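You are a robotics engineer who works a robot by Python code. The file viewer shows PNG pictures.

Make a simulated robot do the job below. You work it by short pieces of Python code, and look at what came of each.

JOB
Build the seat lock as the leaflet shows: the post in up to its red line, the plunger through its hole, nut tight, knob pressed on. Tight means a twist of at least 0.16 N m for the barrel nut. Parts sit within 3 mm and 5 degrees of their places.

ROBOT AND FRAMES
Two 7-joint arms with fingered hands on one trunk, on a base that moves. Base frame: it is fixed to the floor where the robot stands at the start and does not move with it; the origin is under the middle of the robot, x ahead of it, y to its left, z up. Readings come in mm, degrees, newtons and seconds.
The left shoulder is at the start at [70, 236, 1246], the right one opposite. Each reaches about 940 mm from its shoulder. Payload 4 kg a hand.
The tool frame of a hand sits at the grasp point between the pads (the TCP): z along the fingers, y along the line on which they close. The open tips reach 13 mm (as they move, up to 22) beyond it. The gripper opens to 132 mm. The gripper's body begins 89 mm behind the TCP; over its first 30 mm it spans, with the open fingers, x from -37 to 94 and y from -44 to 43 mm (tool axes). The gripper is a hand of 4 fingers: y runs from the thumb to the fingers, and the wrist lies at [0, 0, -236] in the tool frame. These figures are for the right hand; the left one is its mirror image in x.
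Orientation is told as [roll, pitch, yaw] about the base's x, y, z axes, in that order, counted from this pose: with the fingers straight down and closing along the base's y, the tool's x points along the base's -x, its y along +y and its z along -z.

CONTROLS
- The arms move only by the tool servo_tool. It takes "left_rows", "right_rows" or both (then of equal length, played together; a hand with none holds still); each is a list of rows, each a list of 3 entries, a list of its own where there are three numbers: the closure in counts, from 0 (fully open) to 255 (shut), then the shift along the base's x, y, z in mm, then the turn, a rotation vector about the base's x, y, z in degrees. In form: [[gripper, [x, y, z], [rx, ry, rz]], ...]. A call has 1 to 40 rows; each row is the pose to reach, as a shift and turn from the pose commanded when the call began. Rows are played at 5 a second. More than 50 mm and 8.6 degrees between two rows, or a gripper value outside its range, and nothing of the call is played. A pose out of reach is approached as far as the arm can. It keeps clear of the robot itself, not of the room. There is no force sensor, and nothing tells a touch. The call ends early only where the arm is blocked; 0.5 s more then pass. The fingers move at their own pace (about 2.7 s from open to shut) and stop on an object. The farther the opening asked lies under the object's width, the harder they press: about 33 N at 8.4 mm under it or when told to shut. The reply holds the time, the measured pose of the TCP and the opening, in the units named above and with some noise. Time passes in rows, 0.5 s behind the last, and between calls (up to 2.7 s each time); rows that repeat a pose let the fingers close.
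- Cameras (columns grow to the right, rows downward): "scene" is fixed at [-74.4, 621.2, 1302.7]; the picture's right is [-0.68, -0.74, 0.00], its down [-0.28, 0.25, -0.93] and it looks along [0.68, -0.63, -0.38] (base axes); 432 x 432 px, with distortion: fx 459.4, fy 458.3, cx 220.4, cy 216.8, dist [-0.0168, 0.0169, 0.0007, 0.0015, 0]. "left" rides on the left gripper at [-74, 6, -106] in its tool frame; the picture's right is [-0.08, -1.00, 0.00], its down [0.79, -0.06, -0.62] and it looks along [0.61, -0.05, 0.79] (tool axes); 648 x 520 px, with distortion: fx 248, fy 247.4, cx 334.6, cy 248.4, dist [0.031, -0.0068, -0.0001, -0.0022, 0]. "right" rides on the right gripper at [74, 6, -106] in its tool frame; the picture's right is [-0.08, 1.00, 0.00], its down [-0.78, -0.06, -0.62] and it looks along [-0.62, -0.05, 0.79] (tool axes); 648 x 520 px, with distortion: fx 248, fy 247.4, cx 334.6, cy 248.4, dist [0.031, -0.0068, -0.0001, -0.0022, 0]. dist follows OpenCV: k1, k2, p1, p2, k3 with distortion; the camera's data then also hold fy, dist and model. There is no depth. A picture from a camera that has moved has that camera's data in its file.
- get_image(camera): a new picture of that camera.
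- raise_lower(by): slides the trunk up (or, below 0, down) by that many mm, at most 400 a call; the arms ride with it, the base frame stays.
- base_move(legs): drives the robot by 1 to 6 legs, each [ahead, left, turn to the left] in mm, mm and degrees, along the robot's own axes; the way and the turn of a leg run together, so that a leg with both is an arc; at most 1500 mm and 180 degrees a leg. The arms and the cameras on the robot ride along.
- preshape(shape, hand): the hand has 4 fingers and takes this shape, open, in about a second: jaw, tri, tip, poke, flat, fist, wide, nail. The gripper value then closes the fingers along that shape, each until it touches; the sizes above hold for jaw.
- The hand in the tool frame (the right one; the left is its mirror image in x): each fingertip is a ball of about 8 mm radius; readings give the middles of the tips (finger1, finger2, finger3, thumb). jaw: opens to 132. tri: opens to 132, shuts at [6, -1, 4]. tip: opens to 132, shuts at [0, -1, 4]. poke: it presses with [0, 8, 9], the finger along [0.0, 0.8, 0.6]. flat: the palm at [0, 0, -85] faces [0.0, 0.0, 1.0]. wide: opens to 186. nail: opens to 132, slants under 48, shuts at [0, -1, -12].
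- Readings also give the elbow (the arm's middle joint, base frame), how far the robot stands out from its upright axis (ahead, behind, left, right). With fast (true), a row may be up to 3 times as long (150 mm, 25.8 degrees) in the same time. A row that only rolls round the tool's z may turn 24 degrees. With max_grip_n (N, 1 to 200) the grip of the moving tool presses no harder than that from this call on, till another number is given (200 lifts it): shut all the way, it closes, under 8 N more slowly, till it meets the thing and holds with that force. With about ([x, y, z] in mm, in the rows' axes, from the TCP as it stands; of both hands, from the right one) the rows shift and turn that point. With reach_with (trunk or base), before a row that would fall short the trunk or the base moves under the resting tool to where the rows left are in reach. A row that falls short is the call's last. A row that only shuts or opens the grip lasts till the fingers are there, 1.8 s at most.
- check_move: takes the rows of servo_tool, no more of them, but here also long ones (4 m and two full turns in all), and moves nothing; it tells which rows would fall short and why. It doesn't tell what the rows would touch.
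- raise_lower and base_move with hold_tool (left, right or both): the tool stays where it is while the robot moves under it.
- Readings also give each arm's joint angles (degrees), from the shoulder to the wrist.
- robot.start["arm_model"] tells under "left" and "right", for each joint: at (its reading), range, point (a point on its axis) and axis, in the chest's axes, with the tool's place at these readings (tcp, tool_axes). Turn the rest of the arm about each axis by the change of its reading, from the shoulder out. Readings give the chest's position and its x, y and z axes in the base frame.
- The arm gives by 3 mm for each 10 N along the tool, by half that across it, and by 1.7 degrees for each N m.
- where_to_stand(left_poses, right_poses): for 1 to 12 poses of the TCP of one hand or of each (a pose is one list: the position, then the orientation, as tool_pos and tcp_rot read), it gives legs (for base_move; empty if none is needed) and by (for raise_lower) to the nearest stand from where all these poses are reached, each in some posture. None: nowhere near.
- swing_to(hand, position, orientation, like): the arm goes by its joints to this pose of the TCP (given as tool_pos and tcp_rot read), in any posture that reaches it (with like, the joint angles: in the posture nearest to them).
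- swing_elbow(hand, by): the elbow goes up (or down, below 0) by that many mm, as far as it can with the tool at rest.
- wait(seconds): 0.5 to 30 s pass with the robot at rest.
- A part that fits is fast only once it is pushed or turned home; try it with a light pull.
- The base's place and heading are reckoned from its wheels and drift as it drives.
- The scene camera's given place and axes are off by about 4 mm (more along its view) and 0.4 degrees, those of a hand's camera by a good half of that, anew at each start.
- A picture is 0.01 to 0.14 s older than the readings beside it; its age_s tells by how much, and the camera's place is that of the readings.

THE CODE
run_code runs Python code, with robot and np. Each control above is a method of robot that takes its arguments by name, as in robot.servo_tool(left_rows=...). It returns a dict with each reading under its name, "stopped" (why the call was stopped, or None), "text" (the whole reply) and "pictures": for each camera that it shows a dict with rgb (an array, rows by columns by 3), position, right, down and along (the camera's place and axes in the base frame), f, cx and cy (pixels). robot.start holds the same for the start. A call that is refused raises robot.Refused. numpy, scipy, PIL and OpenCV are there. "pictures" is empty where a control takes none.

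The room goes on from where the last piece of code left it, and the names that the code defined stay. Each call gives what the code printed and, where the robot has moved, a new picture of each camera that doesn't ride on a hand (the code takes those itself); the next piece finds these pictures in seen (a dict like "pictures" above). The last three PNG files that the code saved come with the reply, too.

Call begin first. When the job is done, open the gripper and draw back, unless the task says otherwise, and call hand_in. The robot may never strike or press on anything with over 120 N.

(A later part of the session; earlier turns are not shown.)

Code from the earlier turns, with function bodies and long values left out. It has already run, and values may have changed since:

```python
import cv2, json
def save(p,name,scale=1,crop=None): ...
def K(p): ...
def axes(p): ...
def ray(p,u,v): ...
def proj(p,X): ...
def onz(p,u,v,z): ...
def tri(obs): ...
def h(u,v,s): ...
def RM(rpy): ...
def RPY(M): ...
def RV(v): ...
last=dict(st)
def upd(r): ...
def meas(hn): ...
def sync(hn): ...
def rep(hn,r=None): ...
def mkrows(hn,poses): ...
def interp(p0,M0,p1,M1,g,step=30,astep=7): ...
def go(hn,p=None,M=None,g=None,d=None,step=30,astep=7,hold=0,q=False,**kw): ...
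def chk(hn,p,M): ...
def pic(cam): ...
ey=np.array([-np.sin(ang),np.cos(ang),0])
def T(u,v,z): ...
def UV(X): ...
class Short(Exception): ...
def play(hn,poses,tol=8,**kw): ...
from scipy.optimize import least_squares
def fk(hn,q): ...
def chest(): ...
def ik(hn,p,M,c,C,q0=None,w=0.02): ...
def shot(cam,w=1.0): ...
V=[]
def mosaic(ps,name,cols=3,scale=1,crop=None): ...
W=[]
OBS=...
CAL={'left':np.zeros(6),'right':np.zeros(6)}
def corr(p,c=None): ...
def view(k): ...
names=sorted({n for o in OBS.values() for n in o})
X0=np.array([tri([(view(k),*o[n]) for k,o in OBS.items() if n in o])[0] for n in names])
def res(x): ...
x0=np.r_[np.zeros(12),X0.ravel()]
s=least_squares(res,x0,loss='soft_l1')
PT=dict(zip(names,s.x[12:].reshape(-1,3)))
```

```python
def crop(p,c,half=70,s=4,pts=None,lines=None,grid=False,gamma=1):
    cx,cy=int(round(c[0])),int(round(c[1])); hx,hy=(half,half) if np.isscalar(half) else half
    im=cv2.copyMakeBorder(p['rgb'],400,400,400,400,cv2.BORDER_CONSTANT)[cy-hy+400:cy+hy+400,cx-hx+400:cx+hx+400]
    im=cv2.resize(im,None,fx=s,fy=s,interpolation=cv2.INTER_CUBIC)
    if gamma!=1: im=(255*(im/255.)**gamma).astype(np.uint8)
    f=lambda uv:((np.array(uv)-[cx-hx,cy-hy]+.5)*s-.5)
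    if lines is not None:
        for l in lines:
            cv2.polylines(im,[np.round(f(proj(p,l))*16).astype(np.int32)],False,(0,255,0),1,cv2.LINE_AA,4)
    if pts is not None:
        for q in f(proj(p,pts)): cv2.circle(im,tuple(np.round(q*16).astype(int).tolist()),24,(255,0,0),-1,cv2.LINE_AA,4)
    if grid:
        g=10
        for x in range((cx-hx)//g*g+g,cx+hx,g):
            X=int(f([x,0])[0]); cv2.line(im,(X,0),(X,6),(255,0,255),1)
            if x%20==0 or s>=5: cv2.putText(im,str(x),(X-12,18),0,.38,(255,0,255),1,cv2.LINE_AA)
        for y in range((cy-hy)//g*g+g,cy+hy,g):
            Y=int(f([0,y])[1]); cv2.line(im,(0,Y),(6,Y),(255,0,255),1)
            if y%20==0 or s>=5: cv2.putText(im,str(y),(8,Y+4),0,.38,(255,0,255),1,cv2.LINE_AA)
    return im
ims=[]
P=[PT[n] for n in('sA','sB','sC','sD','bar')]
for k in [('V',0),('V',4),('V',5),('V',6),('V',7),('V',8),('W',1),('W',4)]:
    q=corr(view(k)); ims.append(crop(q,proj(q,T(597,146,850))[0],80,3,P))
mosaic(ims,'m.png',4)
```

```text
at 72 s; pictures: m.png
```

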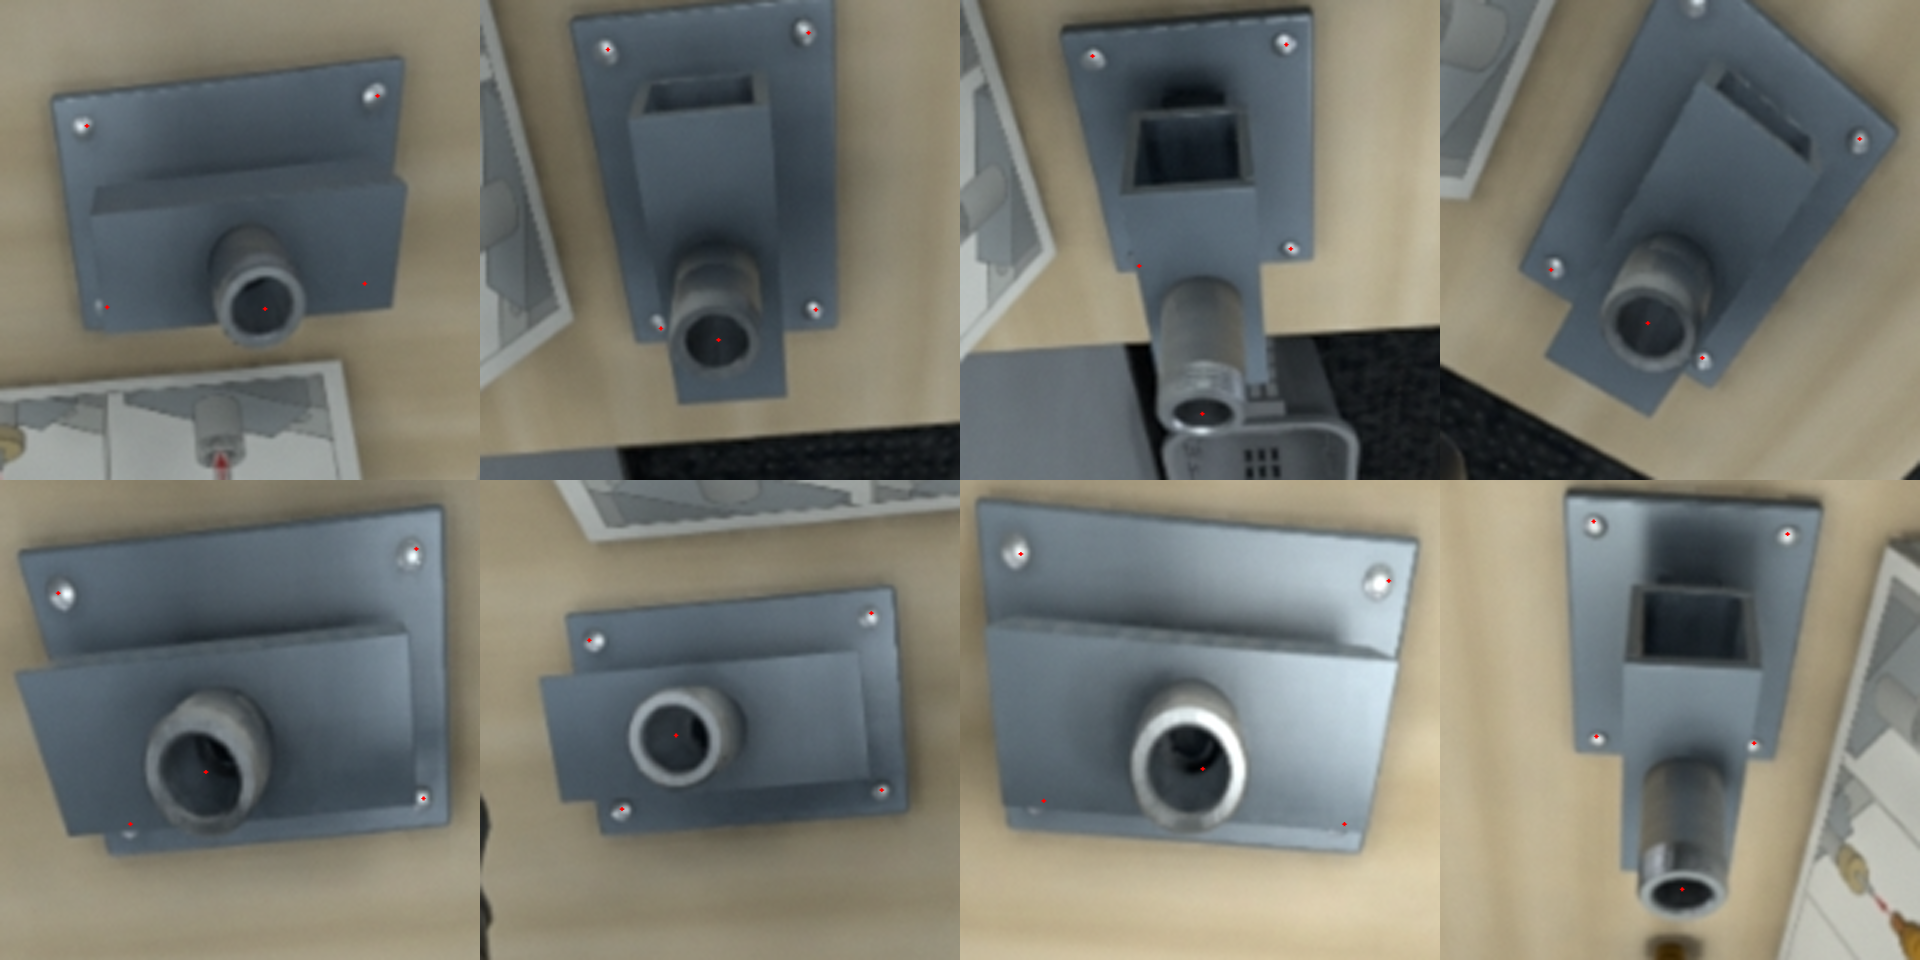

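```python
ks=[('V',0),('V',4),('V',5),('V',6),('V',7),('V',8),('W',1),('W',4)]
cs={k:np.round(proj(corr(view(k)),T(597,146,850))[0]) for k in ks}
def mp(k,x,y):
    i=ks.index(k); x-=480*(i%4); y-=480*(i//4)
    return (corr(view(k)),cs[k][0]-80+(x+.5)/3-.5,cs[k][1]-80+(y+.5)/3-.5)
v0,v4,v5,v6,v7,v8,w1,w4=ks
for nm,o in dict(
 top_near_R=[mp(v0,92,214),mp(v4,769,110),mp(v5,1255,188),mp(v6,1818,168),mp(v8,868,778),mp(v7,415,790)],
 top_far_R=[mp(v4,629,120),mp(v5,1120,195),mp(v6,1707,85),mp(v8,860,652),mp(v7,407,632),mp(w1,1397,660)],
 top_far_L=[mp(v0,392,308),mp(v4,678,404),mp(v6,1545,356),mp(v7,15,674),mp(v8,540,678),mp(w4,1762,668),mp(w1,987,628)],
 top_near_L=[mp(v0,406,183),mp(v4,787,397),mp(v6,1650,416),mp(v7,70,834),mp(v8,561,801),mp(w4,1623,664)],
 bot_near_R=[mp(v4,762,72),mp(v5,1247,104)],
 bot_far_R=[mp(v4,645,80),mp(v5,1130,110)],
 bot_far_L=[mp(w4,1754,590),mp(w1,1005,620)],
 plate_nR=[mp(v0,52,100),mp(v5,1312,12),mp(v6,1897,130),mp(v7,450,823),mp(v8,908,810)],
 plate_fL=[mp(v7,20,551),mp(v8,567,615),mp(v6,1521,270),mp(w4,1823,505)],
 plate_fR=[mp(v7,443,508),mp(v8,893,588),mp(v5,1061,30),mp(v4,571,20),mp(w1,1417,542)],
 ).items():
    X,e=tri(o); print(nm,UV(X),e)
```

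```text
top_near_R [578.5   96.58 874.37] [1.38 1.06 0.74 0.82 1.45 2.36]
top_far_R [616.49  97.65 873.45] [1.79 0.82 2.23 1.34 0.28 1.38]
top_far_L [615.47 195.8  876.42] [1.38 1.65 0.87 0.7  0.97 0.64 2.28]
top_near_L [576.81 194.51 876.87] [1.33 1.15 0.56 0.59 0.38 0.29]
bot_near_R [579.02  96.76 835.08] [0.75 0.75]
bot_far_R [617.13  96.21 835.04] [0.07 0.07]
bot_far_L [615.41 200.32 845.23] [0.11 0.11]
plate_nR [553.65  81.12 806.57] [1.24 0.57 0.59 0.98 0.23]
plate_fL [639.73 210.74 806.97] [0.09 0.66 1.06 1.13]
plate_fR [641.85  83.04 802.93] [1.13 1.07 0.49 1.8  1.2 ]
at 72 s; pictures: none, as the robot has not moved
```

```python
from scipy.ndimage import map_coordinates, gaussian_filter
def proj(p,X):
    X=np.atleast_2d(np.array(X,float)); A=p.get('A'); 
    if A is None: A=axes(p)
    Y=(X-np.array(p['position']))@A.T
    x=Y[:,0]/Y[:,2]; y=Y[:,1]/Y[:,2]; r2=x*x+y*y; k1,k2,p1,p2,k3=p['dist']
    f=1+k1*r2+k2*r2*r2+k3*r2**3
    return np.c_[p['f']*(x*f+2*p1*x*y+p2*(r2+2*x*x))+p['cx'],p['fy']*(y*f+p1*(r2+2*y*y)+2*p2*x*y)+p['cy']]
def moved(p,d,piv):
    # camera moved by world translation d[:3] and rotation d[3:] about pivot
    q=dict(p); Rm=RV(d[3:]); q['position']=piv+Rm@(np.array(p['position'])-piv)+d[:3]
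    A=np.array([p['right'],p['down'],p['along']])@Rm.T; q['right'],q['down'],q['along']=A; q['A']=A; return q
def seg(a,b,n=12,m=0.06):
    t=np.linspace(m,1-m,n)[:,None]; a=np.array(a,float);b=np.array(b,float); return a+(b-a)*t
def circ(c,r,n=28,e1=np.array([1.,0,0]),e2=np.array([0,1.,0])):
    t=np.linspace(0,2*np.pi,n)[:,None]; return np.array(c)+r*(np.cos(t)*e1+np.sin(t)*e2)
def hit_box(o,X,lo,hi,eps=0.6):
    d=X-o; d=np.where(np.abs(d)<1e-9,1e-9,d); t1=(np.array(lo)+eps-o)/d; t2=(np.array(hi)-eps-o)/d
    tn=np.minimum(t1,t2).max(1); tf=np.maximum(t1,t2).min(1); return (tn<tf)&(tn<1)&(tf>0)
def hit_cyl(o,X,c,r,z0,z1):
    ts=np.linspace(0.3,0.995,140)[None,:,None]; P=o+(X-o)[:,None,:]*ts
    return ((np.hypot(P[...,0]-c[0],P[...,1]-c[1])<r)&(P[...,2]>z0)&(P[...,2]<z1)).any(1)
def edges(p,curves,w=3,thr=4,vis=None,sig=1.0):
    img=gaussian_filter(p['rgb'].astype(float),(0.5,0.5,0)); out=[]
    s=np.arange(-w-1,w+1.01,0.25)
    for ci,C in enumerate(curves):
        uv=proj(p,C); t=np.gradient(uv,axis=0); t/=np.linalg.norm(t,axis=1,keepdims=True)+1e-9; n=np.c_[-t[:,1],t[:,0]]
        ok=(uv[:,0]>5)&(uv[:,0]<img.shape[1]-6)&(uv[:,1]>5)&(uv[:,1]<img.shape[0]-6)
        if vis is not None: ok&=vis[ci]
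        for j in np.where(ok)[0]:
            pr=0
            for o in(-1,0,1):
                P=uv[j]+s[:,None]*n[j]+o*t[j]*0.8
                pr=pr+np.stack([map_coordinates(img[...,c],[P[:,1],P[:,0]],order=1) for c in range(3)],1)/3
            g=np.linalg.norm(pr[4:]-pr[:-4],axis=1)/np.sqrt(3); ss=s[2:-2]
            g=gaussian_filter(g,1.0)
            sc=g*np.exp(-0.5*(ss/(w*sig))**2)
            pk=[i for i in range(1,len(g)-1) if g[i]>=g[i-1] and g[i]>g[i+1] and g[i]>thr and abs(ss[i])<=w]
            if not pk: continue
            i=max(pk,key=lambda i:sc[i]); den=g[i-1]-2*g[i]+g[i+1]
            off=ss[i]+0.25*0.5*(g[i-1]-g[i+1])/den
            out.append((ci,j,*(uv[j]+off*n[j]),*n[j],g[i]))
    return np.array(out).reshape(-1,7)
def eres(p,curves,E):
    st_=np.r_[0,np.cumsum([len(c) for c in curves])]; X=np.vstack(curves)[(st_[E[:,0].astype(int)]+E[:,1]).astype(int)]
    return ((proj(p,X)-E[:,2:4])*E[:,4:6]).sum(1)
# bracket local frame: x ~ u, y ~ v (sleeve axis), origin barrel axis at sleeve top
BP=dict(pu=44,pv=65,pz=-68.5,sw=19.3,sh=39,sl=50,wall=3.5,ro=12.5,ri=8.5,bh=39.5)
def bracket(B):
    pu,pv,pz,sw,sh,sl,wl,ro,ri,bh=[B[k] for k in('pu','pv','pz','sw','sh','sl','wall','ro','ri','bh')]
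    C=[];nm=[]
    def rect(pts,n,name):
        for i in range(4): C.append(seg(pts[i],pts[(i+1)%4],n)); nm.append(name)
    rect([[-pu,-pv,pz],[pu,-pv,pz],[pu,pv,pz],[-pu,pv,pz]],14,'plate')
    rect([[-sw,-sl,0],[sw,-sl,0],[sw,sl,0],[-sw,sl,0]],12,'top')
    for y in(-sl,sl):
        a=sw-wl
        rect([[-a,y,-wl],[a,y,-wl],[a,y,-sh+wl],[-a,y,-sh+wl]],7,'in%+d'%np.sign(y))
        for A_,B_ in(([-sw,y,0],[-sw,y,-sh]),([sw,y,0],[sw,y,-sh]),([-sw,y,-sh],[sw,y,-sh])): C.append(seg(A_,B_,7)); nm.append('out%+d'%np.sign(y))
    C.append(circ([0,0,bh],ri,24)); nm.append('ri'); C.append(circ([0,0,bh],ro,24)); nm.append('ro')
    return C,nm
def bvis(B,o,C,nm):
    vs=[]
    for c,n in zip(C,nm):
        v=~hit_box(o,c,[-B['sw']-1.5,-B['sl']-1.5,-B['sh']-1.5],[B['sw']+1.5,B['sl']+1.5,1.5],0) if n=='plate' else np.ones(len(c),bool)
        if n=='plate':
            # only silhouette edges of plate top (far sides from camera)
            m=c.mean(0); 
            if abs(m[0])>1: v&= np.sign(m[0])*(o[0]-m[0])<12
            else: v&= np.sign(m[1])*(o[1]-m[1])<12
        if n[:2]=='in' or n[:3]=='out':
            sg=int(n[-2:]); v&=(sg*o[1]-B['sl'])>0.45*abs(o[2]+20)
        if n not in('ri','ro'): v&=~hit_cyl(o,c,(0,0),B['ro']+1.5,0.5,B['bh']+1.5)
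        if n=='ro':
            v&=((c[:,:2]*o[:2]).sum(1)/B['ro']<B['ro']+5)
        vs.append(v)
    return vs
def pose(x): return np.array(x[:3]),RV([0,0,x[3]])
bx=np.r_[T(597,146,875.5),18.7]
VW=[corr(view(k)) for k in OBS if not(k[0]=='V' and k[1]>=9)]
D=np.zeros((len(VW),6)); keys=list(BP)
for it,w in enumerate((4,3,2,2,1.5)):
    t,Rb=pose(bx); C,nm=bracket(BP); Cw=[c@Rb.T+t for c in C]; Es=[]
    for q,d in zip(VW,D):
        q=moved(q,d,t); Es.append(edges(q,Cw,w,3,bvis(BP,Rb.T@(q['position']-t),C,nm)))
    piv=t.copy()
    def f(x):
        t,Rb=pose(x[:4]); B=dict(zip(keys,x[4:4+len(keys)])); Dd=x[4+len(keys):].reshape(-1,6)
        Cw=[c@Rb.T+t for c in bracket(B)[0]]
        return np.concatenate([eres(moved(q,d,piv),Cw,E)/0.4 for q,d,E in zip(VW,Dd,Es)]+[(Dd/np.array([1.2,1.2,1.2,.25,.25,.25])).ravel()])
    s=least_squares(f,np.r_[bx,[BP[k] for k in keys],D.ravel()],loss='soft_l1',max_nfev=12)
    bx=s.x[:4]; BP=dict(zip(keys,s.x[4:4+len(keys)])); D=s.x[4+len(keys):].reshape(-1,6)
    print(w,UV(bx[:3]),bx[3],{k:round(v,2) for k,v in BP.items()},np.median(np.abs(s.fun))*.4)
print(D)
t,Rb=pose(bx); Cw=[c@Rb.T+t for c in bracket(BP)[0]]
mosaic([crop(moved(VW[i],D[i],t),proj(VW[i],T(597,146,860))[0],80,4,lines=Cw) for i in(0,5,7,8,10,13)],'m.png',3)
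```

```text
4 [596.96 145.99 875.8 ] 18.82728570147692 {'pu': np.float64(43.95), 'pv': np.float64(63.69), 'pz': np.float64(-65.73), 'sw': np.float64(19.65), 'sh': np.float64(38.92), 'sl': np.float64(49.85), 'wall': np.float64(4.02), 'ro': np.float64(11.87), 'ri': np.float64(8.7), 'bh': np.float64(39.2)} 0.3297526142843495
3 [596.94 145.98 875.78] 18.88647049707163 {'pu': np.float64(44.01), 'pv': np.float64(63.67), 'pz': np.float64(-65.83), 'sw': np.float64(19.61), 'sh': np.float64(38.96), 'sl': np.float64(49.84), 'wall': np.float64(4.0), 'ro': np.float64(12.19), 'ri': np.float64(8.78), 'bh': np.float64(39.1)} 0.2562158682931557
2 [596.94 146.03 875.61] 18.905534186263832 {'pu': np.float64(44.07), 'pv': np.float64(63.69), 'pz': np.float64(-65.83), 'sw': np.float64(19.6), 'sh': np.float64(38.34), 'sl': np.float64(49.88), 'wall': np.float64(4.11), 'ro': np.float64(12.3), 'ri': np.float64(8.78), 'bh': np.float64(39.43)} 0.23138396666358096
2 [596.95 146.04 875.55] 18.911124746635227 {'pu': np.float64(44.09), 'pv': np.float64(63.66), 'pz': np.float64(-65.71), 'sw': np.float64(19.6), 'sh': np.float64(38.21), 'sl': np.float64(49.9), 'wall': np.float64(4.14), 'ro': np.float64(12.31), 'ri': np.float64(8.78), 'bh': np.float64(39.45)} 0.22730489142965682
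1.5 [596.95 146.03 875.58] 18.920168704906743 {'pu': np.float64(44.09), 'pv': np.float64(63.64), 'pz': np.float64(-65.71), 'sw': np.float64(19.59), 'sh': np.float64(38.2), 'sl': np.float64(49.89), 'wall': np.float64(4.13), 'ro': np.float64(12.29), 'ri': np.float64(8.78), 'bh': np.float64(39.49)} 0.21921154001917673
[[ 0.12  1.82 -0.96  0.27  0.12  0.17]
 [ 0.29 -0.13  0.12 -0.04 -0.13  0.08]
 [-0.19  0.32  0.64 -0.25  0.33 -0.13]
 [ 0.   -0.91  0.28  0.06  0.18  0.2 ]
 [-1.34  1.23 -2.41  0.19  0.19  0.05]
 [-0.36  0.7   0.2   0.61  0.07 -0.1 ]
 [ 0.66  0.39 -1.3  -0.11  0.19  0.01]
 [ 1.48 -0.98  1.98 -0.04 -0.31 -0.04]
 [ 0.84  0.08  0.8  -0.13 -0.03  0.13]
 [-0.77 -2.29  0.87 -0.69  0.48 -0.16]
 [ 1.4  -2.65 -0.06 -0.34 -0.31 -0.03]
 [-0.88  0.84  2.18 -0.39 -0.4  -0.05]
 [-0.46 -0.3  -1.61 -0.68  0.27 -0.19]
 [-0.33  0.15 -1.27 -0.66 -0.31  0.07]]
at 72 s; pictures: m.png
```

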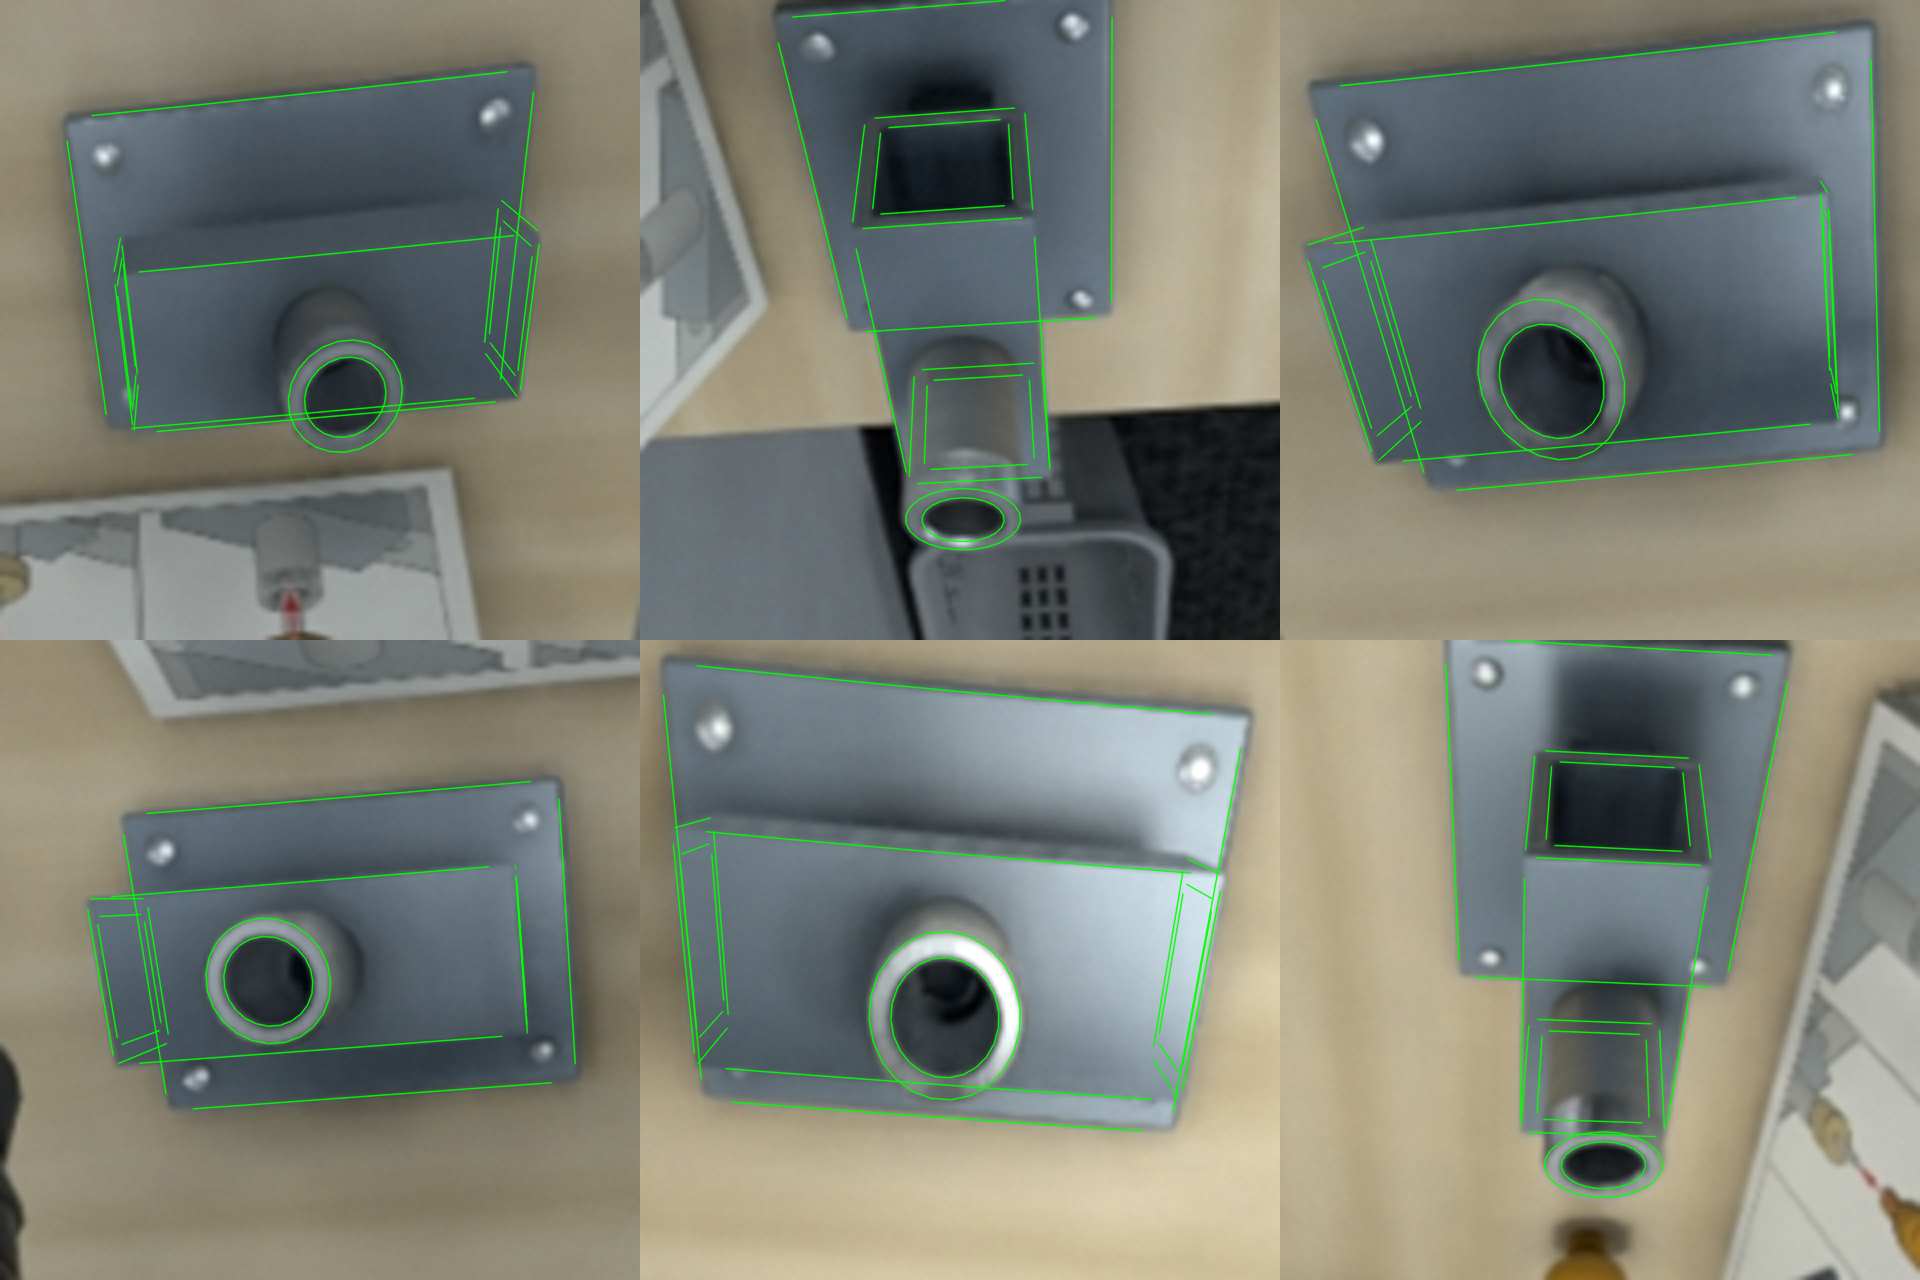

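```python
BT,BR_=pose(bx)
def Bw(x): return np.array(x,float)@BR_.T+BT
def Bl(X): return (np.array(X,float)-BT)@BR_
ims=[crop(corr(V[12]),(298,165),(45,135),5,grid=True),crop(corr(V[13]),(318,125),(45,135),5,grid=True),crop(corr(V[1]),(60,320),(45,135),5,grid=True),crop(corr(V[0]),(50,225),(45,135),5,grid=True)]
mosaic(ims,'m.png',4)
save(crop(corr(V[9]),(530,70),(70,70),6,grid=True),'l.png')
```

```text
at 72 s; pictures: m.png, l.png
```

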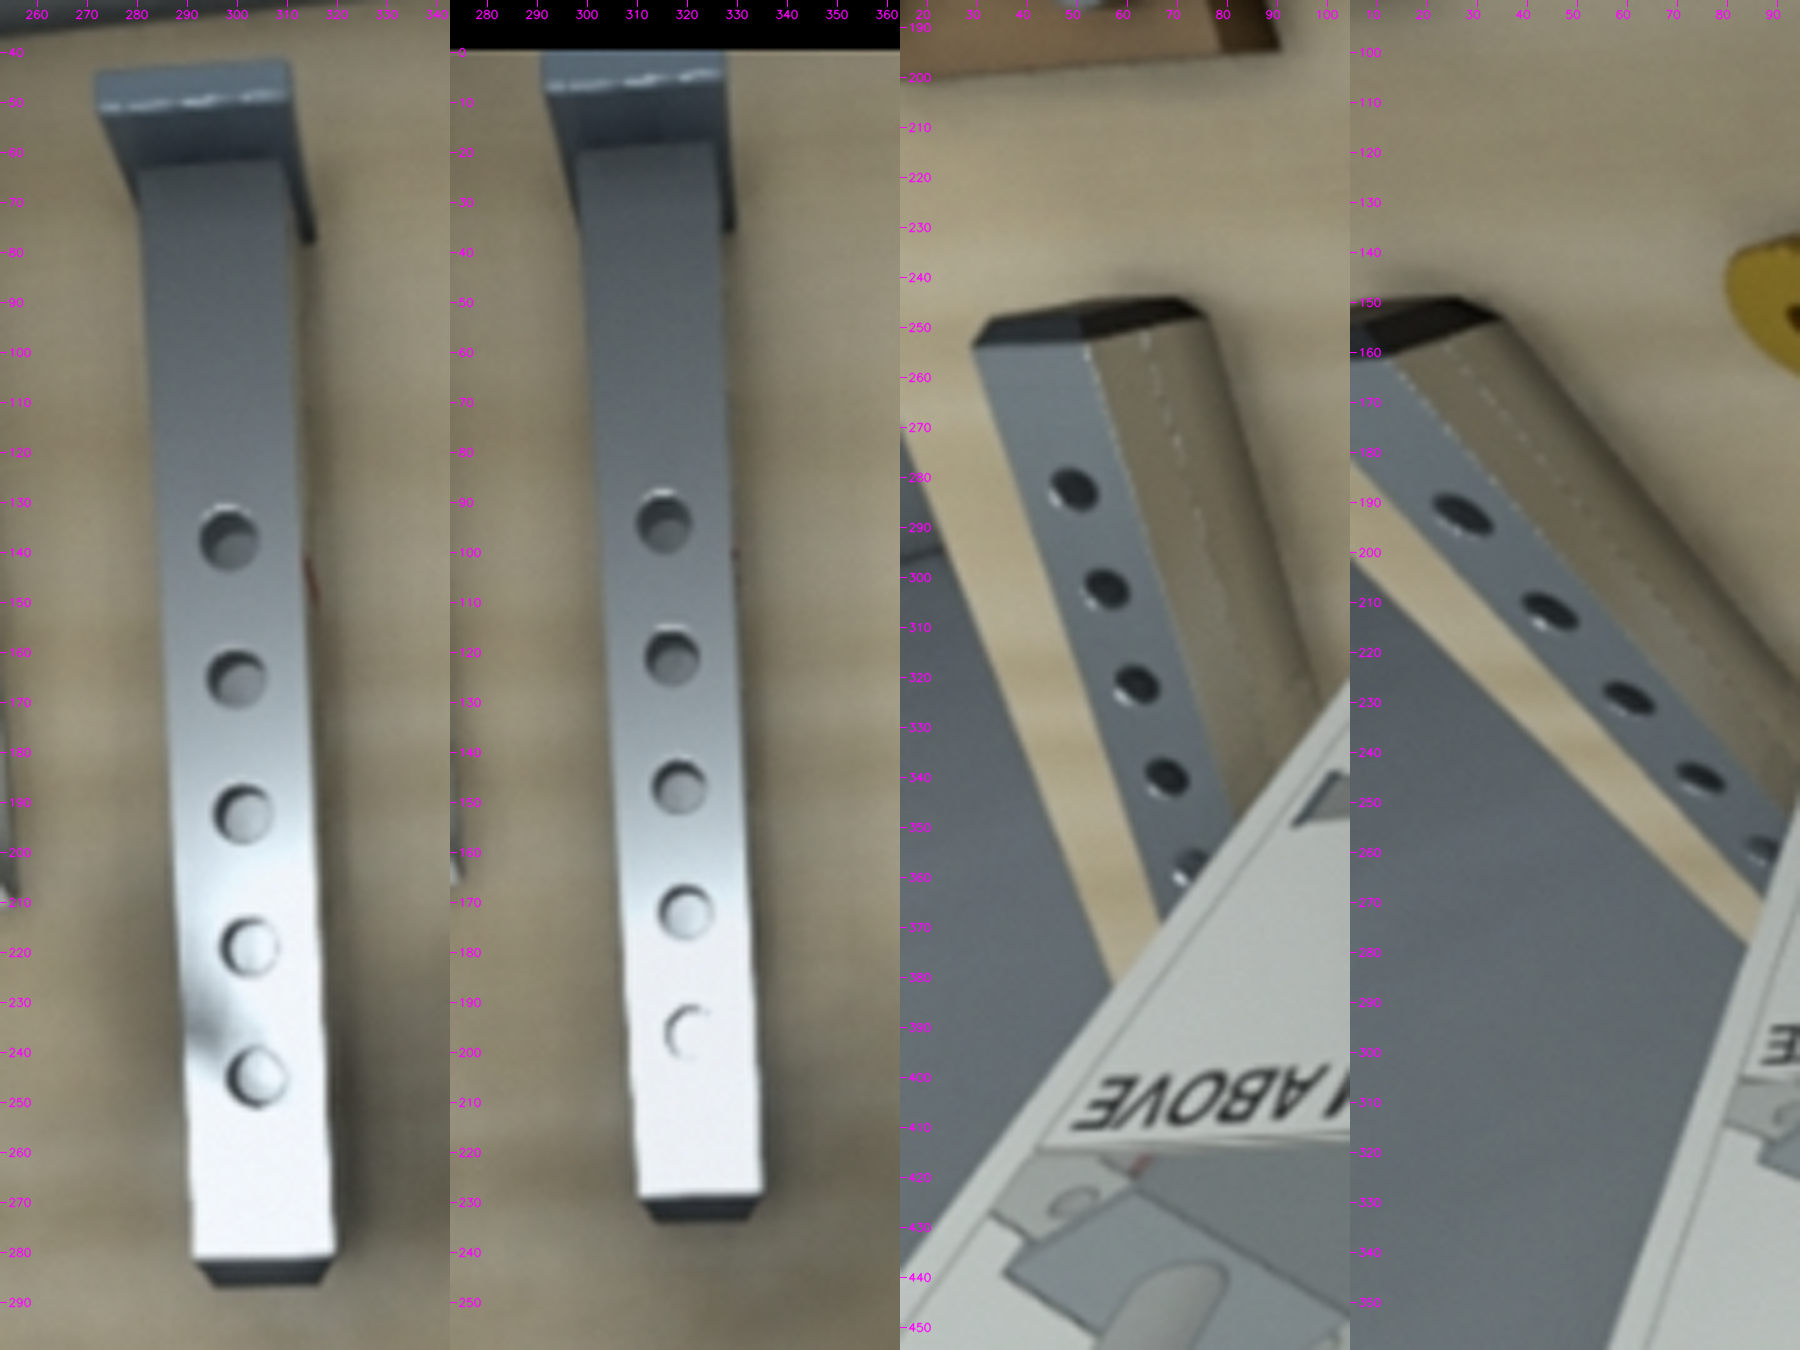

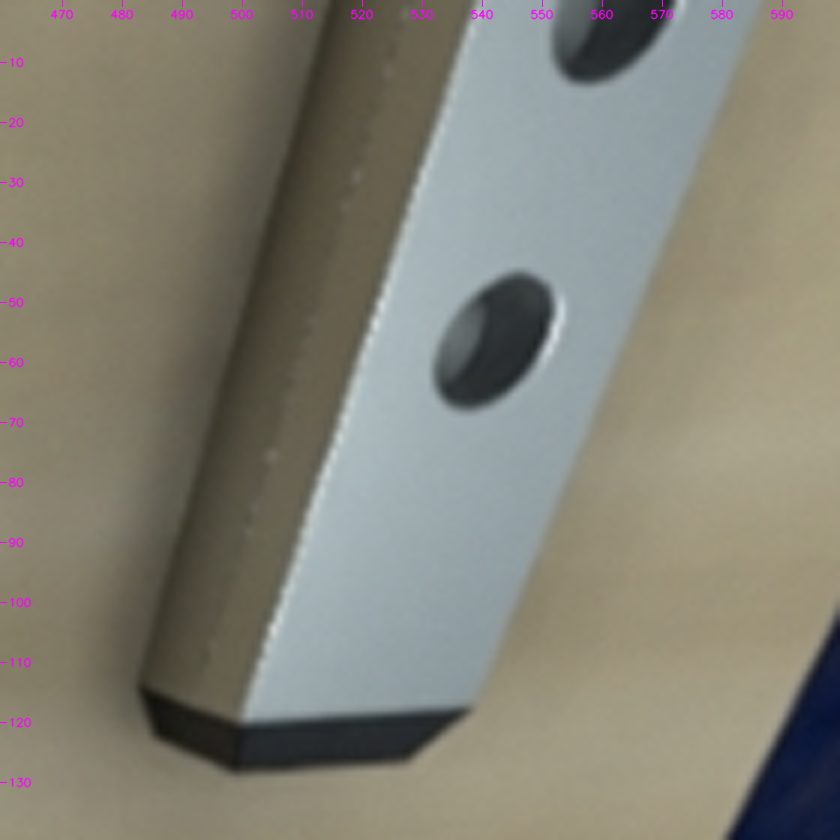

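```python
PP=dict(w=15,pitch=27.8,hr=6,ys=93,yt=101,tp=4,ye=-133,eh=14,ew=19.5,et=6)
def post(P):
    w,pi_,hr,ys,yt,tp,ye,eh,ew,et=[P[k] for k in('w','pitch','hr','ys','yt','tp','ye','eh','ew','et')]
    C=[];nm=[]
    for i in range(5): C.append(circ([0,(2-i)*pi_,0],hr,14)); nm.append('hole')
    for sg in(-1,1):
        C.append(seg([sg*w,ye,0],[sg*w,ys,0],40,0.02)); nm.append('top%+d'%sg)
        C.append(seg([sg*w,ye,-2*w],[sg*w,ys,-2*w],30,0.02)); nm.append('bot%+d'%sg)
        C.append(seg([sg*w,ys,0],[sg*w,ys,-2*w],7,.15)); nm.append('shs%+d'%sg)
    C.append(seg([-w,ys,0],[w,ys,0],9,.1)); nm.append('sh')
    C.append(seg([-w+tp,yt,-tp],[w-tp,yt,-tp],8,.1)); nm.append('tip')
    C.append(seg([-w,ye,0],[w,ye,0],8,.1)); nm.append('end')
    C.append(seg([-ew,ye-et,eh],[ew,ye-et,eh],8,.1)); nm.append('endp')
    return C,nm
def pvis(P,o,C,nm):
    vs=[]
    for c,n in zip(C,nm):
        v=np.ones(len(c),bool)
        if n[:3] in('bot','shs'): v&=int(n[-2:])*o[0]>60
        if n=='end': v&=o[1]>P['ye']+30
        if n=='endp': v&=o[1]>P['ye']+30
        vs.append(v)
    return vs
px=np.r_[PT['h3'],18.3+90-1.3]
VP=[corr(V[i]) for i in(9,10,11,12,13,0,1)]; DP=np.zeros((len(VP),6)); pk=list(PP)
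for it,w in enumerate((4,3,2,2,1.5)):
    t,Rb=pose(px); C,nm=post(PP); Cw=[c@Rb.T+t for c in C]; Es=[]
    for i,(q,d) in enumerate(zip(VP,DP)):
        q=moved(q,d,t); vs=pvis(PP,Rb.T@(q['position']-t),C,nm)
        if i>=5: vs=[v&(c[:,1]>-20) for v,c in zip(vs,C)]
        Es.append(edges(q,Cw,w,3,vs))
    piv=t.copy()
    def f(x):
        t,Rb=pose(x[:4]); B=dict(zip(pk,x[4:4+len(pk)])); Dd=x[4+len(pk):].reshape(-1,6)
        Cw=[c@Rb.T+t for c in post(B)[0]]
        return np.concatenate([eres(moved(q,d,piv),Cw,E)/0.4 for q,d,E in zip(VP,Dd,Es)]+[(Dd/np.array([1.,1.,1.,.25,.25,.25])).ravel(),[(B['tp']-4)/1,(B['eh']-14)/4,(B['et']-6)/2,(B['ew']-19.5)]])
    s=least_squares(f,np.r_[px,[PP[k] for k in pk],DP.ravel()],loss='soft_l1',max_nfev=15)
    px=s.x[:4]; PP=dict(zip(pk,s.x[4:4+len(pk)])); DP=s.x[4+len(pk):].reshape(-1,6)
    print(w,UV(px[:3]),px[3],{k:float(round(v,2)) for k,v in PP.items()},np.median(np.abs(s.fun))*.4)
print(DP)
t,Rb=pose(px); Cw=[c@Rb.T+t for c in post(PP)[0]]
mosaic([crop(moved(VP[i],DP[i],t),c,(60,135),4,lines=Cw) for i,c in((0,(530,100)),(2,(315,120)),(3,(298,165)),(6,(60,320)))],'m.png',4)
q=moved(VP[3],DP[3],t)
o,d=ray(q,314,142); o=(o-t)@Rb; d=d@Rb; print('red',o+d*(-o[2]-2)/d[2])
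```

```text
4 [ 684.71 -281.51  830.68] 107.00575475981631 {'w': 14.89, 'pitch': 27.75, 'hr': 6.06, 'ys': 94.21, 'yt': 101.38, 'tp': 3.93, 'ye': -131.68, 'eh': 13.54, 'ew': 19.5, 'et': 5.84} 0.18798875880423915
3 [ 684.74 -281.46  830.53] 107.04208601455353 {'w': 14.91, 'pitch': 27.75, 'hr': 6.09, 'ys': 94.29, 'yt': 101.55, 'tp': 4.14, 'ye': -129.44, 'eh': 15.72, 'ew': 19.5, 'et': 6.56} 0.18022249308843996
2 [ 684.73 -281.46  830.46] 107.04736054407186 {'w': 14.91, 'pitch': 27.76, 'hr': 6.07, 'ys': 94.3, 'yt': 101.56, 'tp': 4.15, 'ye': -129.18, 'eh': 16.49, 'ew': 19.5, 'et': 6.77} 0.17447581606668594
2 [ 684.68 -281.46  830.4 ] 107.04817290796395 {'w': 14.91, 'pitch': 27.74, 'hr': 6.04, 'ys': 94.28, 'yt': 101.54, 'tp': 4.17, 'ye': -129.11, 'eh': 16.48, 'ew': 19.5, 'et': 6.76} 0.17071029588142772
1.5 [ 684.66 -281.46  830.36] 107.0446853458825 {'w': 14.91, 'pitch': 27.74, 'hr': 6.02, 'ys': 94.28, 'yt': 101.5, 'tp': 4.06, 'ye': -129.15, 'eh': 16.49, 'ew': 19.5, 'et': 6.76} 0.17123992316638265
[[ 0.17  0.02 -0.19  0.24  0.03  0.05]
 [-0.31 -0.55  1.02 -0.06  0.36  0.  ]
 [ 0.57 -0.04  0.24  0.07 -0.13 -0.09]
 [-0.75 -0.39  0.34 -0.07  0.19  0.02]
 [-0.34  0.49 -0.45 -0.03  0.1  -0.01]
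 [-0.14  1.02 -0.45 -0.06  0.12  0.01]
 [ 0.98 -0.31 -0.27  0.02  0.08  0.01]]
red [-15.66 -51.37  -2.  ]
at 72 s; pictures: m.png
```

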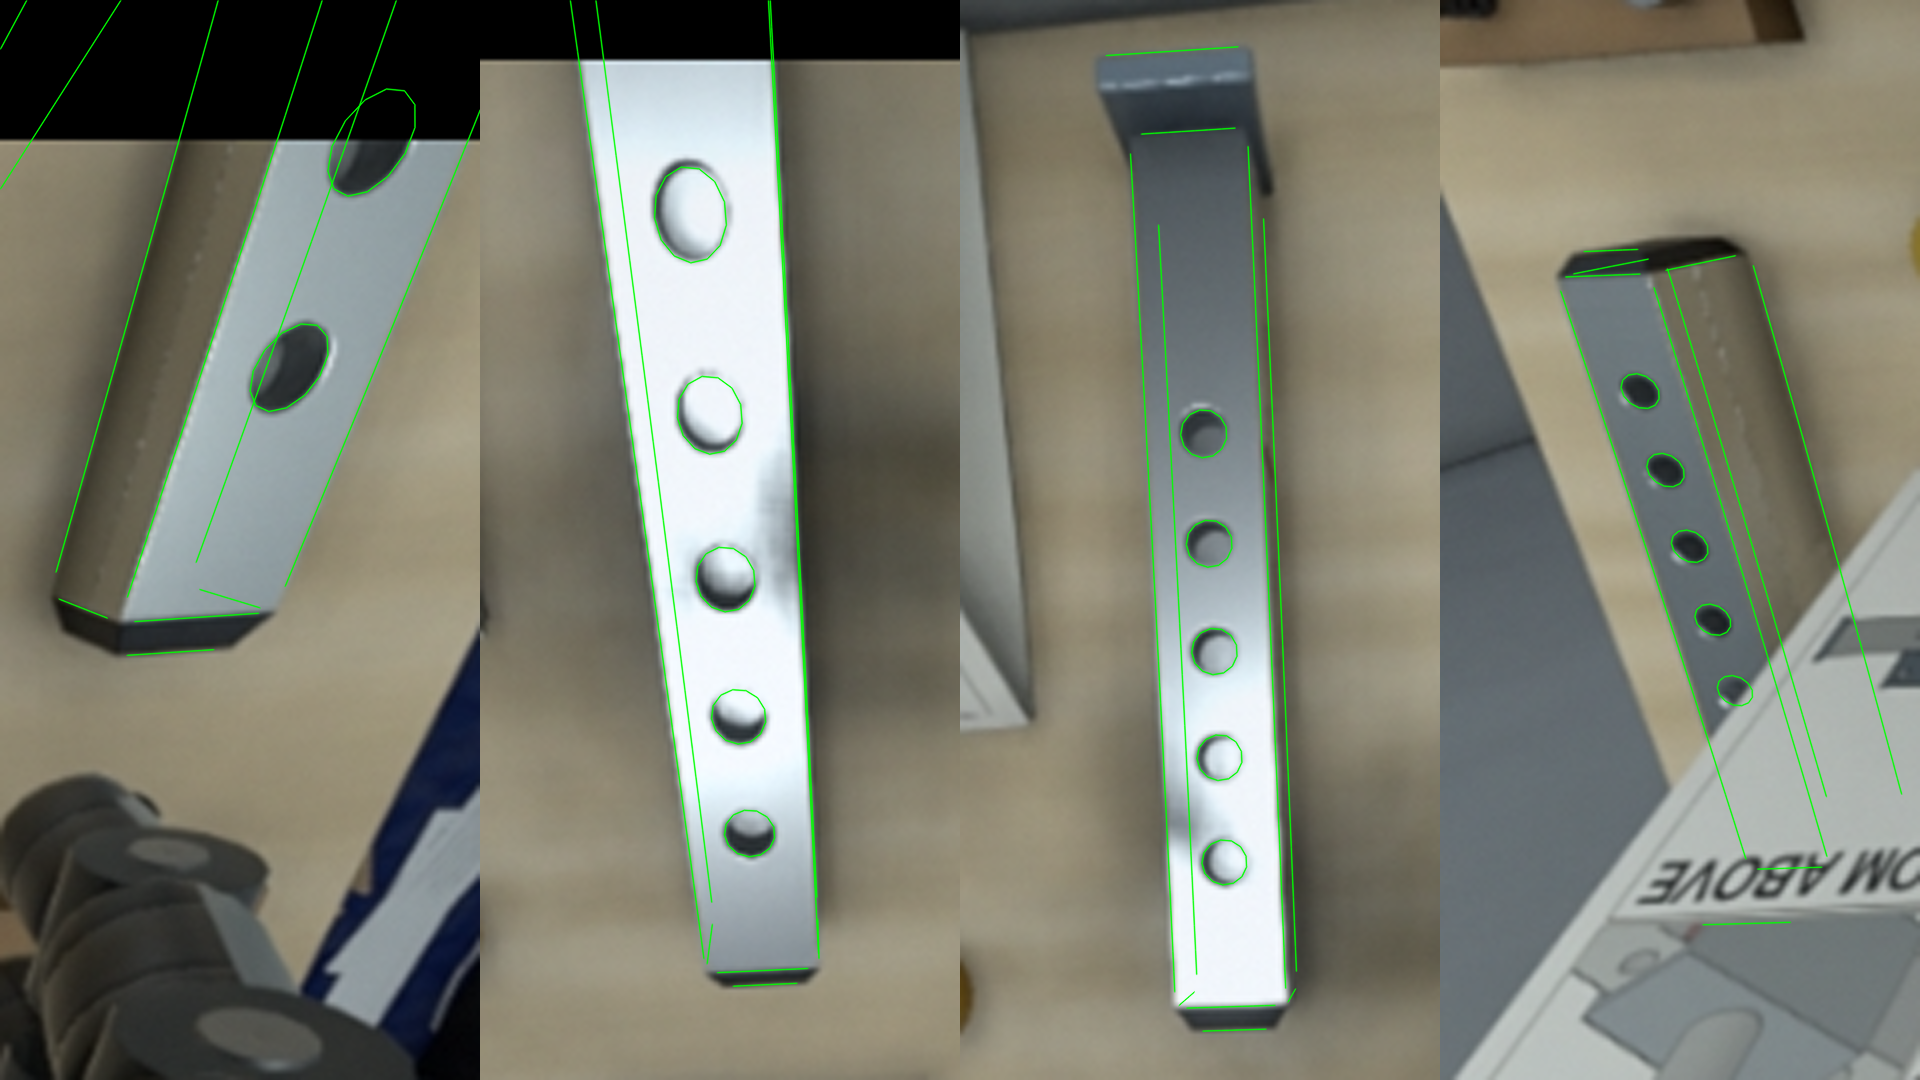

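```python
PT0,PR0=pose(px)
go('left',T(520,300,1000),RM([0,0,108.3]))
go('right',T(600,-290,960),RM([0,0,197.0]))
ims=[]
for g in(100,150,170,200,230,255):
    go('right',g=g,hold=3,q=True); print(g,last['right_opening'],last['right_fingertips']); ims.append(pic('right'))
mosaic(ims,'m.png')
go('right',g=150,hold=3)
```

```text
left t 73.9 pos [ 398.3  450.7 1000.7] rot [  0.1  -0.3 108.1] open 132.0 | err [-1.2  2.6  0.7] rot err [ 0.25  0.19 -0.2 ] stopped None
   joints [109.3, 44.3, -115.9, 129.4, -72.3, 3.0, -8.2] elbow [242.8, 672.4, 1399.5]
right t 76.0 pos [659.9 -87.2 961. ] rot [   0.     0.  -162.8] open 132.0 | err [-0.81 -0.26  1.  ] rot err [-0.   0.   0.2] stopped None
   joints [106.0, 63.8, -120.7, 105.1, -72.4, 2.5, -138.6] elbow [484.4, -296.7, 1357.8]
100 78.7 [[23.1, 47.9, 5.4], [-0.2, 47.8, 5.5], [-22.7, 48.7, 4.6], [-0.2, -49.7, 2.1]]
150 54.9 [[22.5, 34.6, 4.4], [-0.2, 35.8, 5.4], [-22.6, 35.3, 4.5], [-0.4, -37.3, 3.4]]
170 42.6 [[23.6, 30.4, 5.6], [-0.2, 29.6, 5.9], [-23.0, 29.6, 5.7], [-0.2, -31.6, 4.2]]
200 29.7 [[22.9, 22.5, 4.9], [-0.1, 21.4, 5.2], [-23.6, 22.6, 4.5], [-0.5, -24.1, 2.7]]
230 12.9 [[23.3, 14.3, 4.4], [0.1, 13.7, 4.8], [-22.9, 13.5, 4.1], [0.3, -15.9, 3.5]]
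255 0.2 [[23.1, -11.0, -2.0], [0.0, 13.2, 7.9], [-23.2, -10.5, -2.7], [0.3, 4.4, -2.1]]
right t 90.1 pos [658.5 -86.5 960.7] rot [  -0.1    0.  -162.8] open 54.0 | err [-2.21  0.44  0.7 ] rot err [0.1  0.03 0.2 ] stopped None
   joints [106.1, 63.9, -120.6, 105.3, -72.5, 2.4, -138.5] elbow [483.4, -293.4, 1359.2]
at 90 s; pictures: scene, m.png
```

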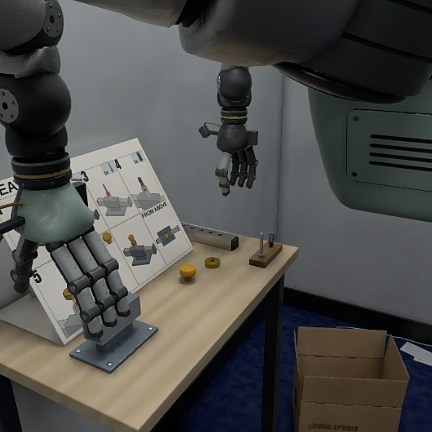

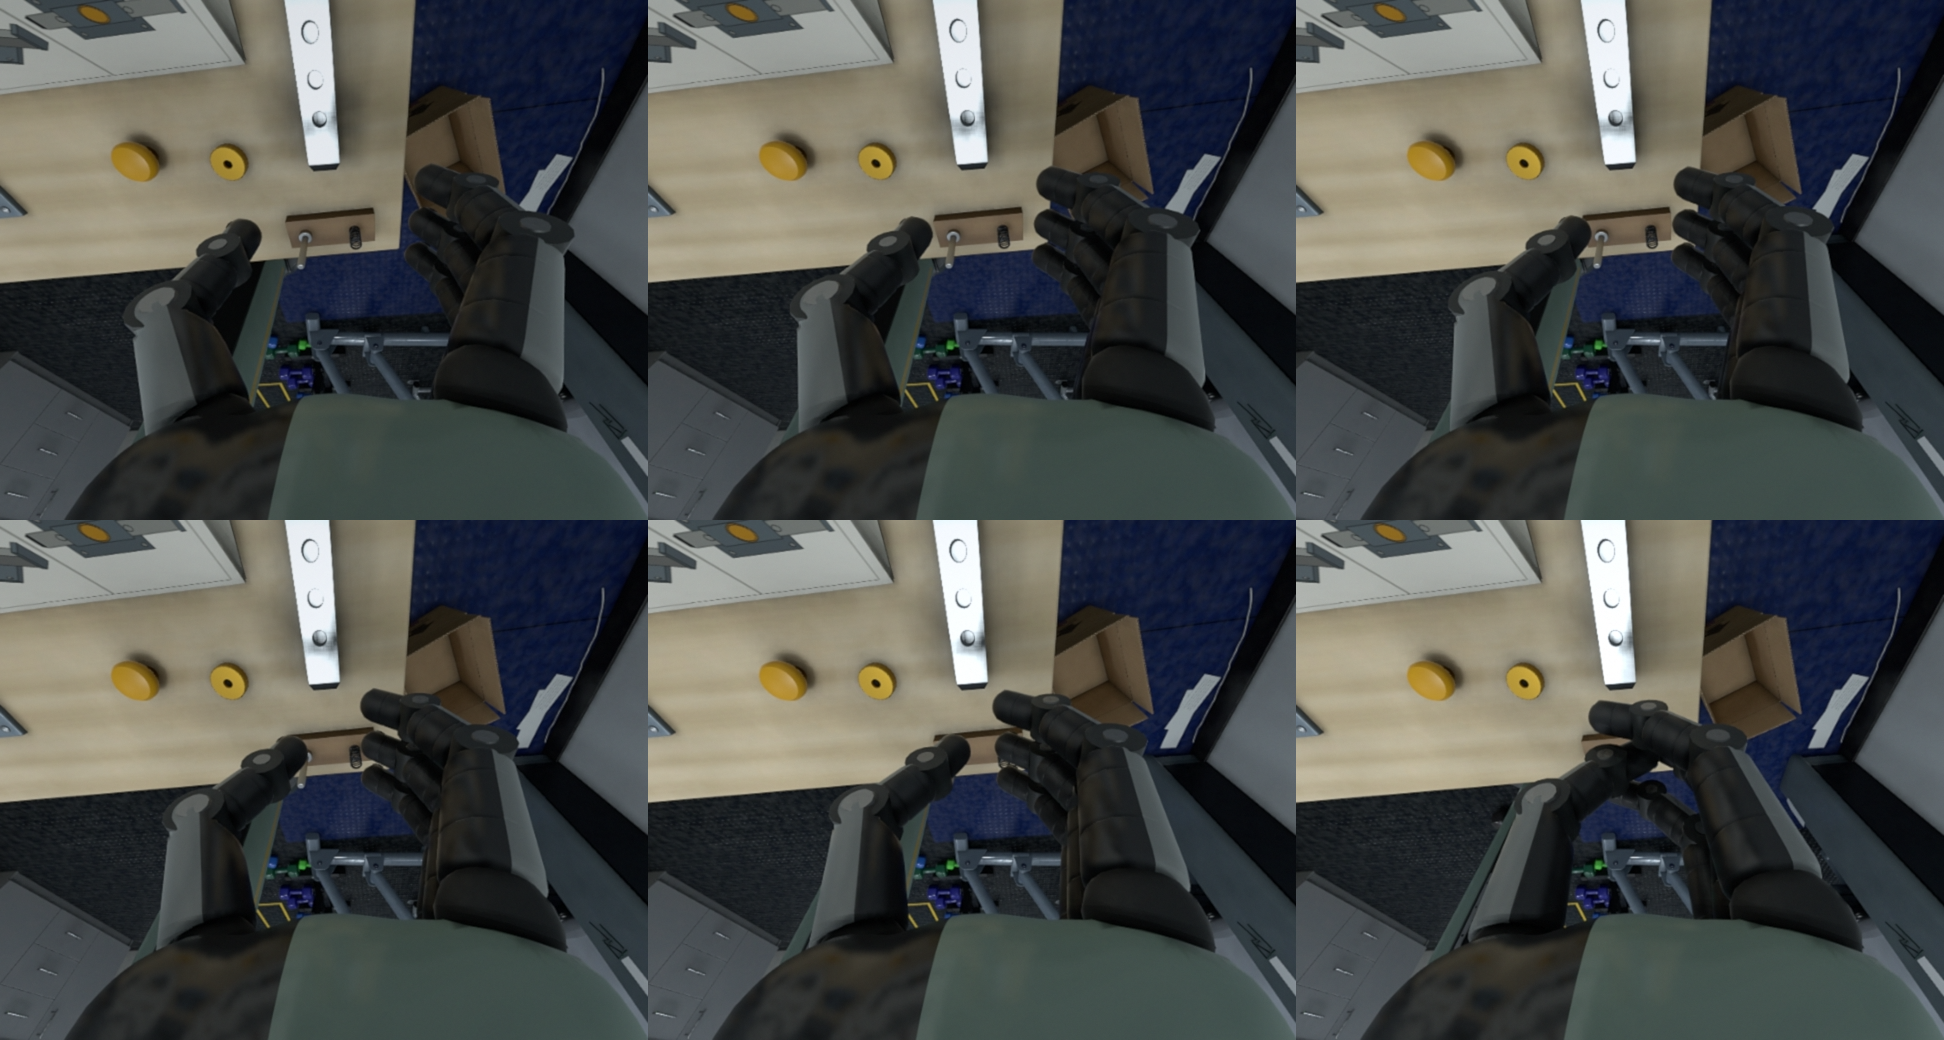

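```python
def toolray(p,u,v):
    q=corr(p); o,d=ray(q,u,v); t,M=p['tcp']; return M.T@(o-t),M.T@d
for nm,uv,x in [('th knuckle',(173,293),10),('th knuckle outer',(142,305),10),('th dip',(243,241),9),('f knuckle',(518,221),33),('f knuckle outer',(550,228),33),('f dip',(450,181),32)]:
    o,d=toolray(ims[1],*uv); print(nm,o+d*(x-o[0])/d[0])
# leaflet right edge as intersection of two planes
def plane(p,a,b):
    o,d1=ray(p,*a);o,d2=ray(p,*b); n=np.cross(d1,d2); n/=np.linalg.norm(n); return n,n@o
pl=[plane(corr(V[0]),(107,210),(19,472)),plane(corr(V[12]),(255,209),(137,0)),plane(corr(V[11]),(257,143),(100,5))]
for z in(810,850,870,900,950,1000,1050):
    A=np.array([n[:2] for n,c in pl]); bb=np.array([c-n[2]*z for n,c in pl]); x=np.linalg.lstsq(A,bb,rcond=None)[0]; print(UV([*x,z]))
```

```text
th knuckle [ 10.   -56.09 -47.86]
th knuckle outer [ 10.   -64.26 -52.58]
th dip [  9.   -40.36 -16.88]
f knuckle [ 33.    53.61 -50.54]
f knuckle outer [ 33.    59.11 -54.71]
f dip [ 32.    46.92 -19.56]
[ 672.76 -224.41  810.  ]
[ 697.  -224.8  850. ]
[ 709.12 -224.99  870.  ]
[ 727.31 -225.28  900.  ]
[ 757.61 -225.76  950.  ]
[ 787.91 -226.24 1000.  ]
[ 818.22 -226.72 1050.  ]
at 90 s; pictures: none, as the robot has not moved
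```

```python
def fit_post(p,t,Rb,free6=False,ws=(4,3,2,1.5),mask=None,prior=(3,3,3,1.,1.,1.)):
    C,nm=post(PP); t0=t.copy(); R0_=Rb.copy(); d=np.zeros(6)
    for w in ws:
        t=t0+R0_@d[:3]; Rb=R0_@RV(d[3:]); Cw=[c@Rb.T+t for c in C]
        vs=pvis(PP,Rb.T@(p['position']-t),C,nm)
        if mask is not None: vs=[v&mask(c,proj(p,cw)) for v,c,cw in zip(vs,C,Cw)]
        E=edges(p,Cw,w,3,vs)
        def f(d):
            t=t0+R0_@d[:3]; Rb=R0_@RV(d[3:]); return np.r_[eres(p,[c@Rb.T+t for c in C],E)/0.4,d/np.array(prior)*3]
        s=least_squares(f,d,loss='soft_l1'); d=s.x
    print('post fit d',d,'n',len(E),'med',round(np.median(np.abs(s.fun))*.4,2))
    return t0+R0_@d[:3],R0_@RV(d[3:])
def lines_post(t,Rb): return [c@Rb.T+t for c in post(PP)[0]]
Mg=RM([0,0,197.04])
pg=PT0+PR0@np.array([0,6,-10.])+Mg@np.array([0,1,0])
go('right',pg+[0,0,90],Mg,g=155); go('right',pg+[0,0,45],Mg)
a=corr(shot('right'))
t,Rb=fit_post(a,PT0,PR0,prior=(3,3,2,.2,.2,1))
print('tcp in post frame',(meas('right')[0]-t)@Rb)
save(crop(a,(324,200),(324,200),2,lines=lines_post(t,Rb)),'r.png')
```

```text
right t 91.5 pos [731.  -54.1 910.2] rot [  -0.1   -0.1 -162.8] open 51.3 | err [-1.97  0.86 -0.16] rot err [0.07 0.13 0.16] stopped None
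   joints [96.9, 50.3, -120.3, 84.7, -65.3, 6.6, -143.7] elbow [535.4, -225.2, 1339.4]
right t 92.3 pos [732.4 -53.3 865.9] rot [  -0.1    0.  -162.7] open 51.3 | err [-0.57  1.66  0.54] rot err [0.1  0.03 0.26] stopped None
   joints [91.4, 48.3, -120.9, 80.9, -60.5, 5.4, -144.6] elbow [537.3, -217.8, 1316.0]
post fit d [-0.57 -0.87 -0.05  0.3   0.01  0.07] n 149 med 0.25
tcp in post frame [ 1.78  6.87 35.76]
at 93 s; pictures: scene, r.png
```

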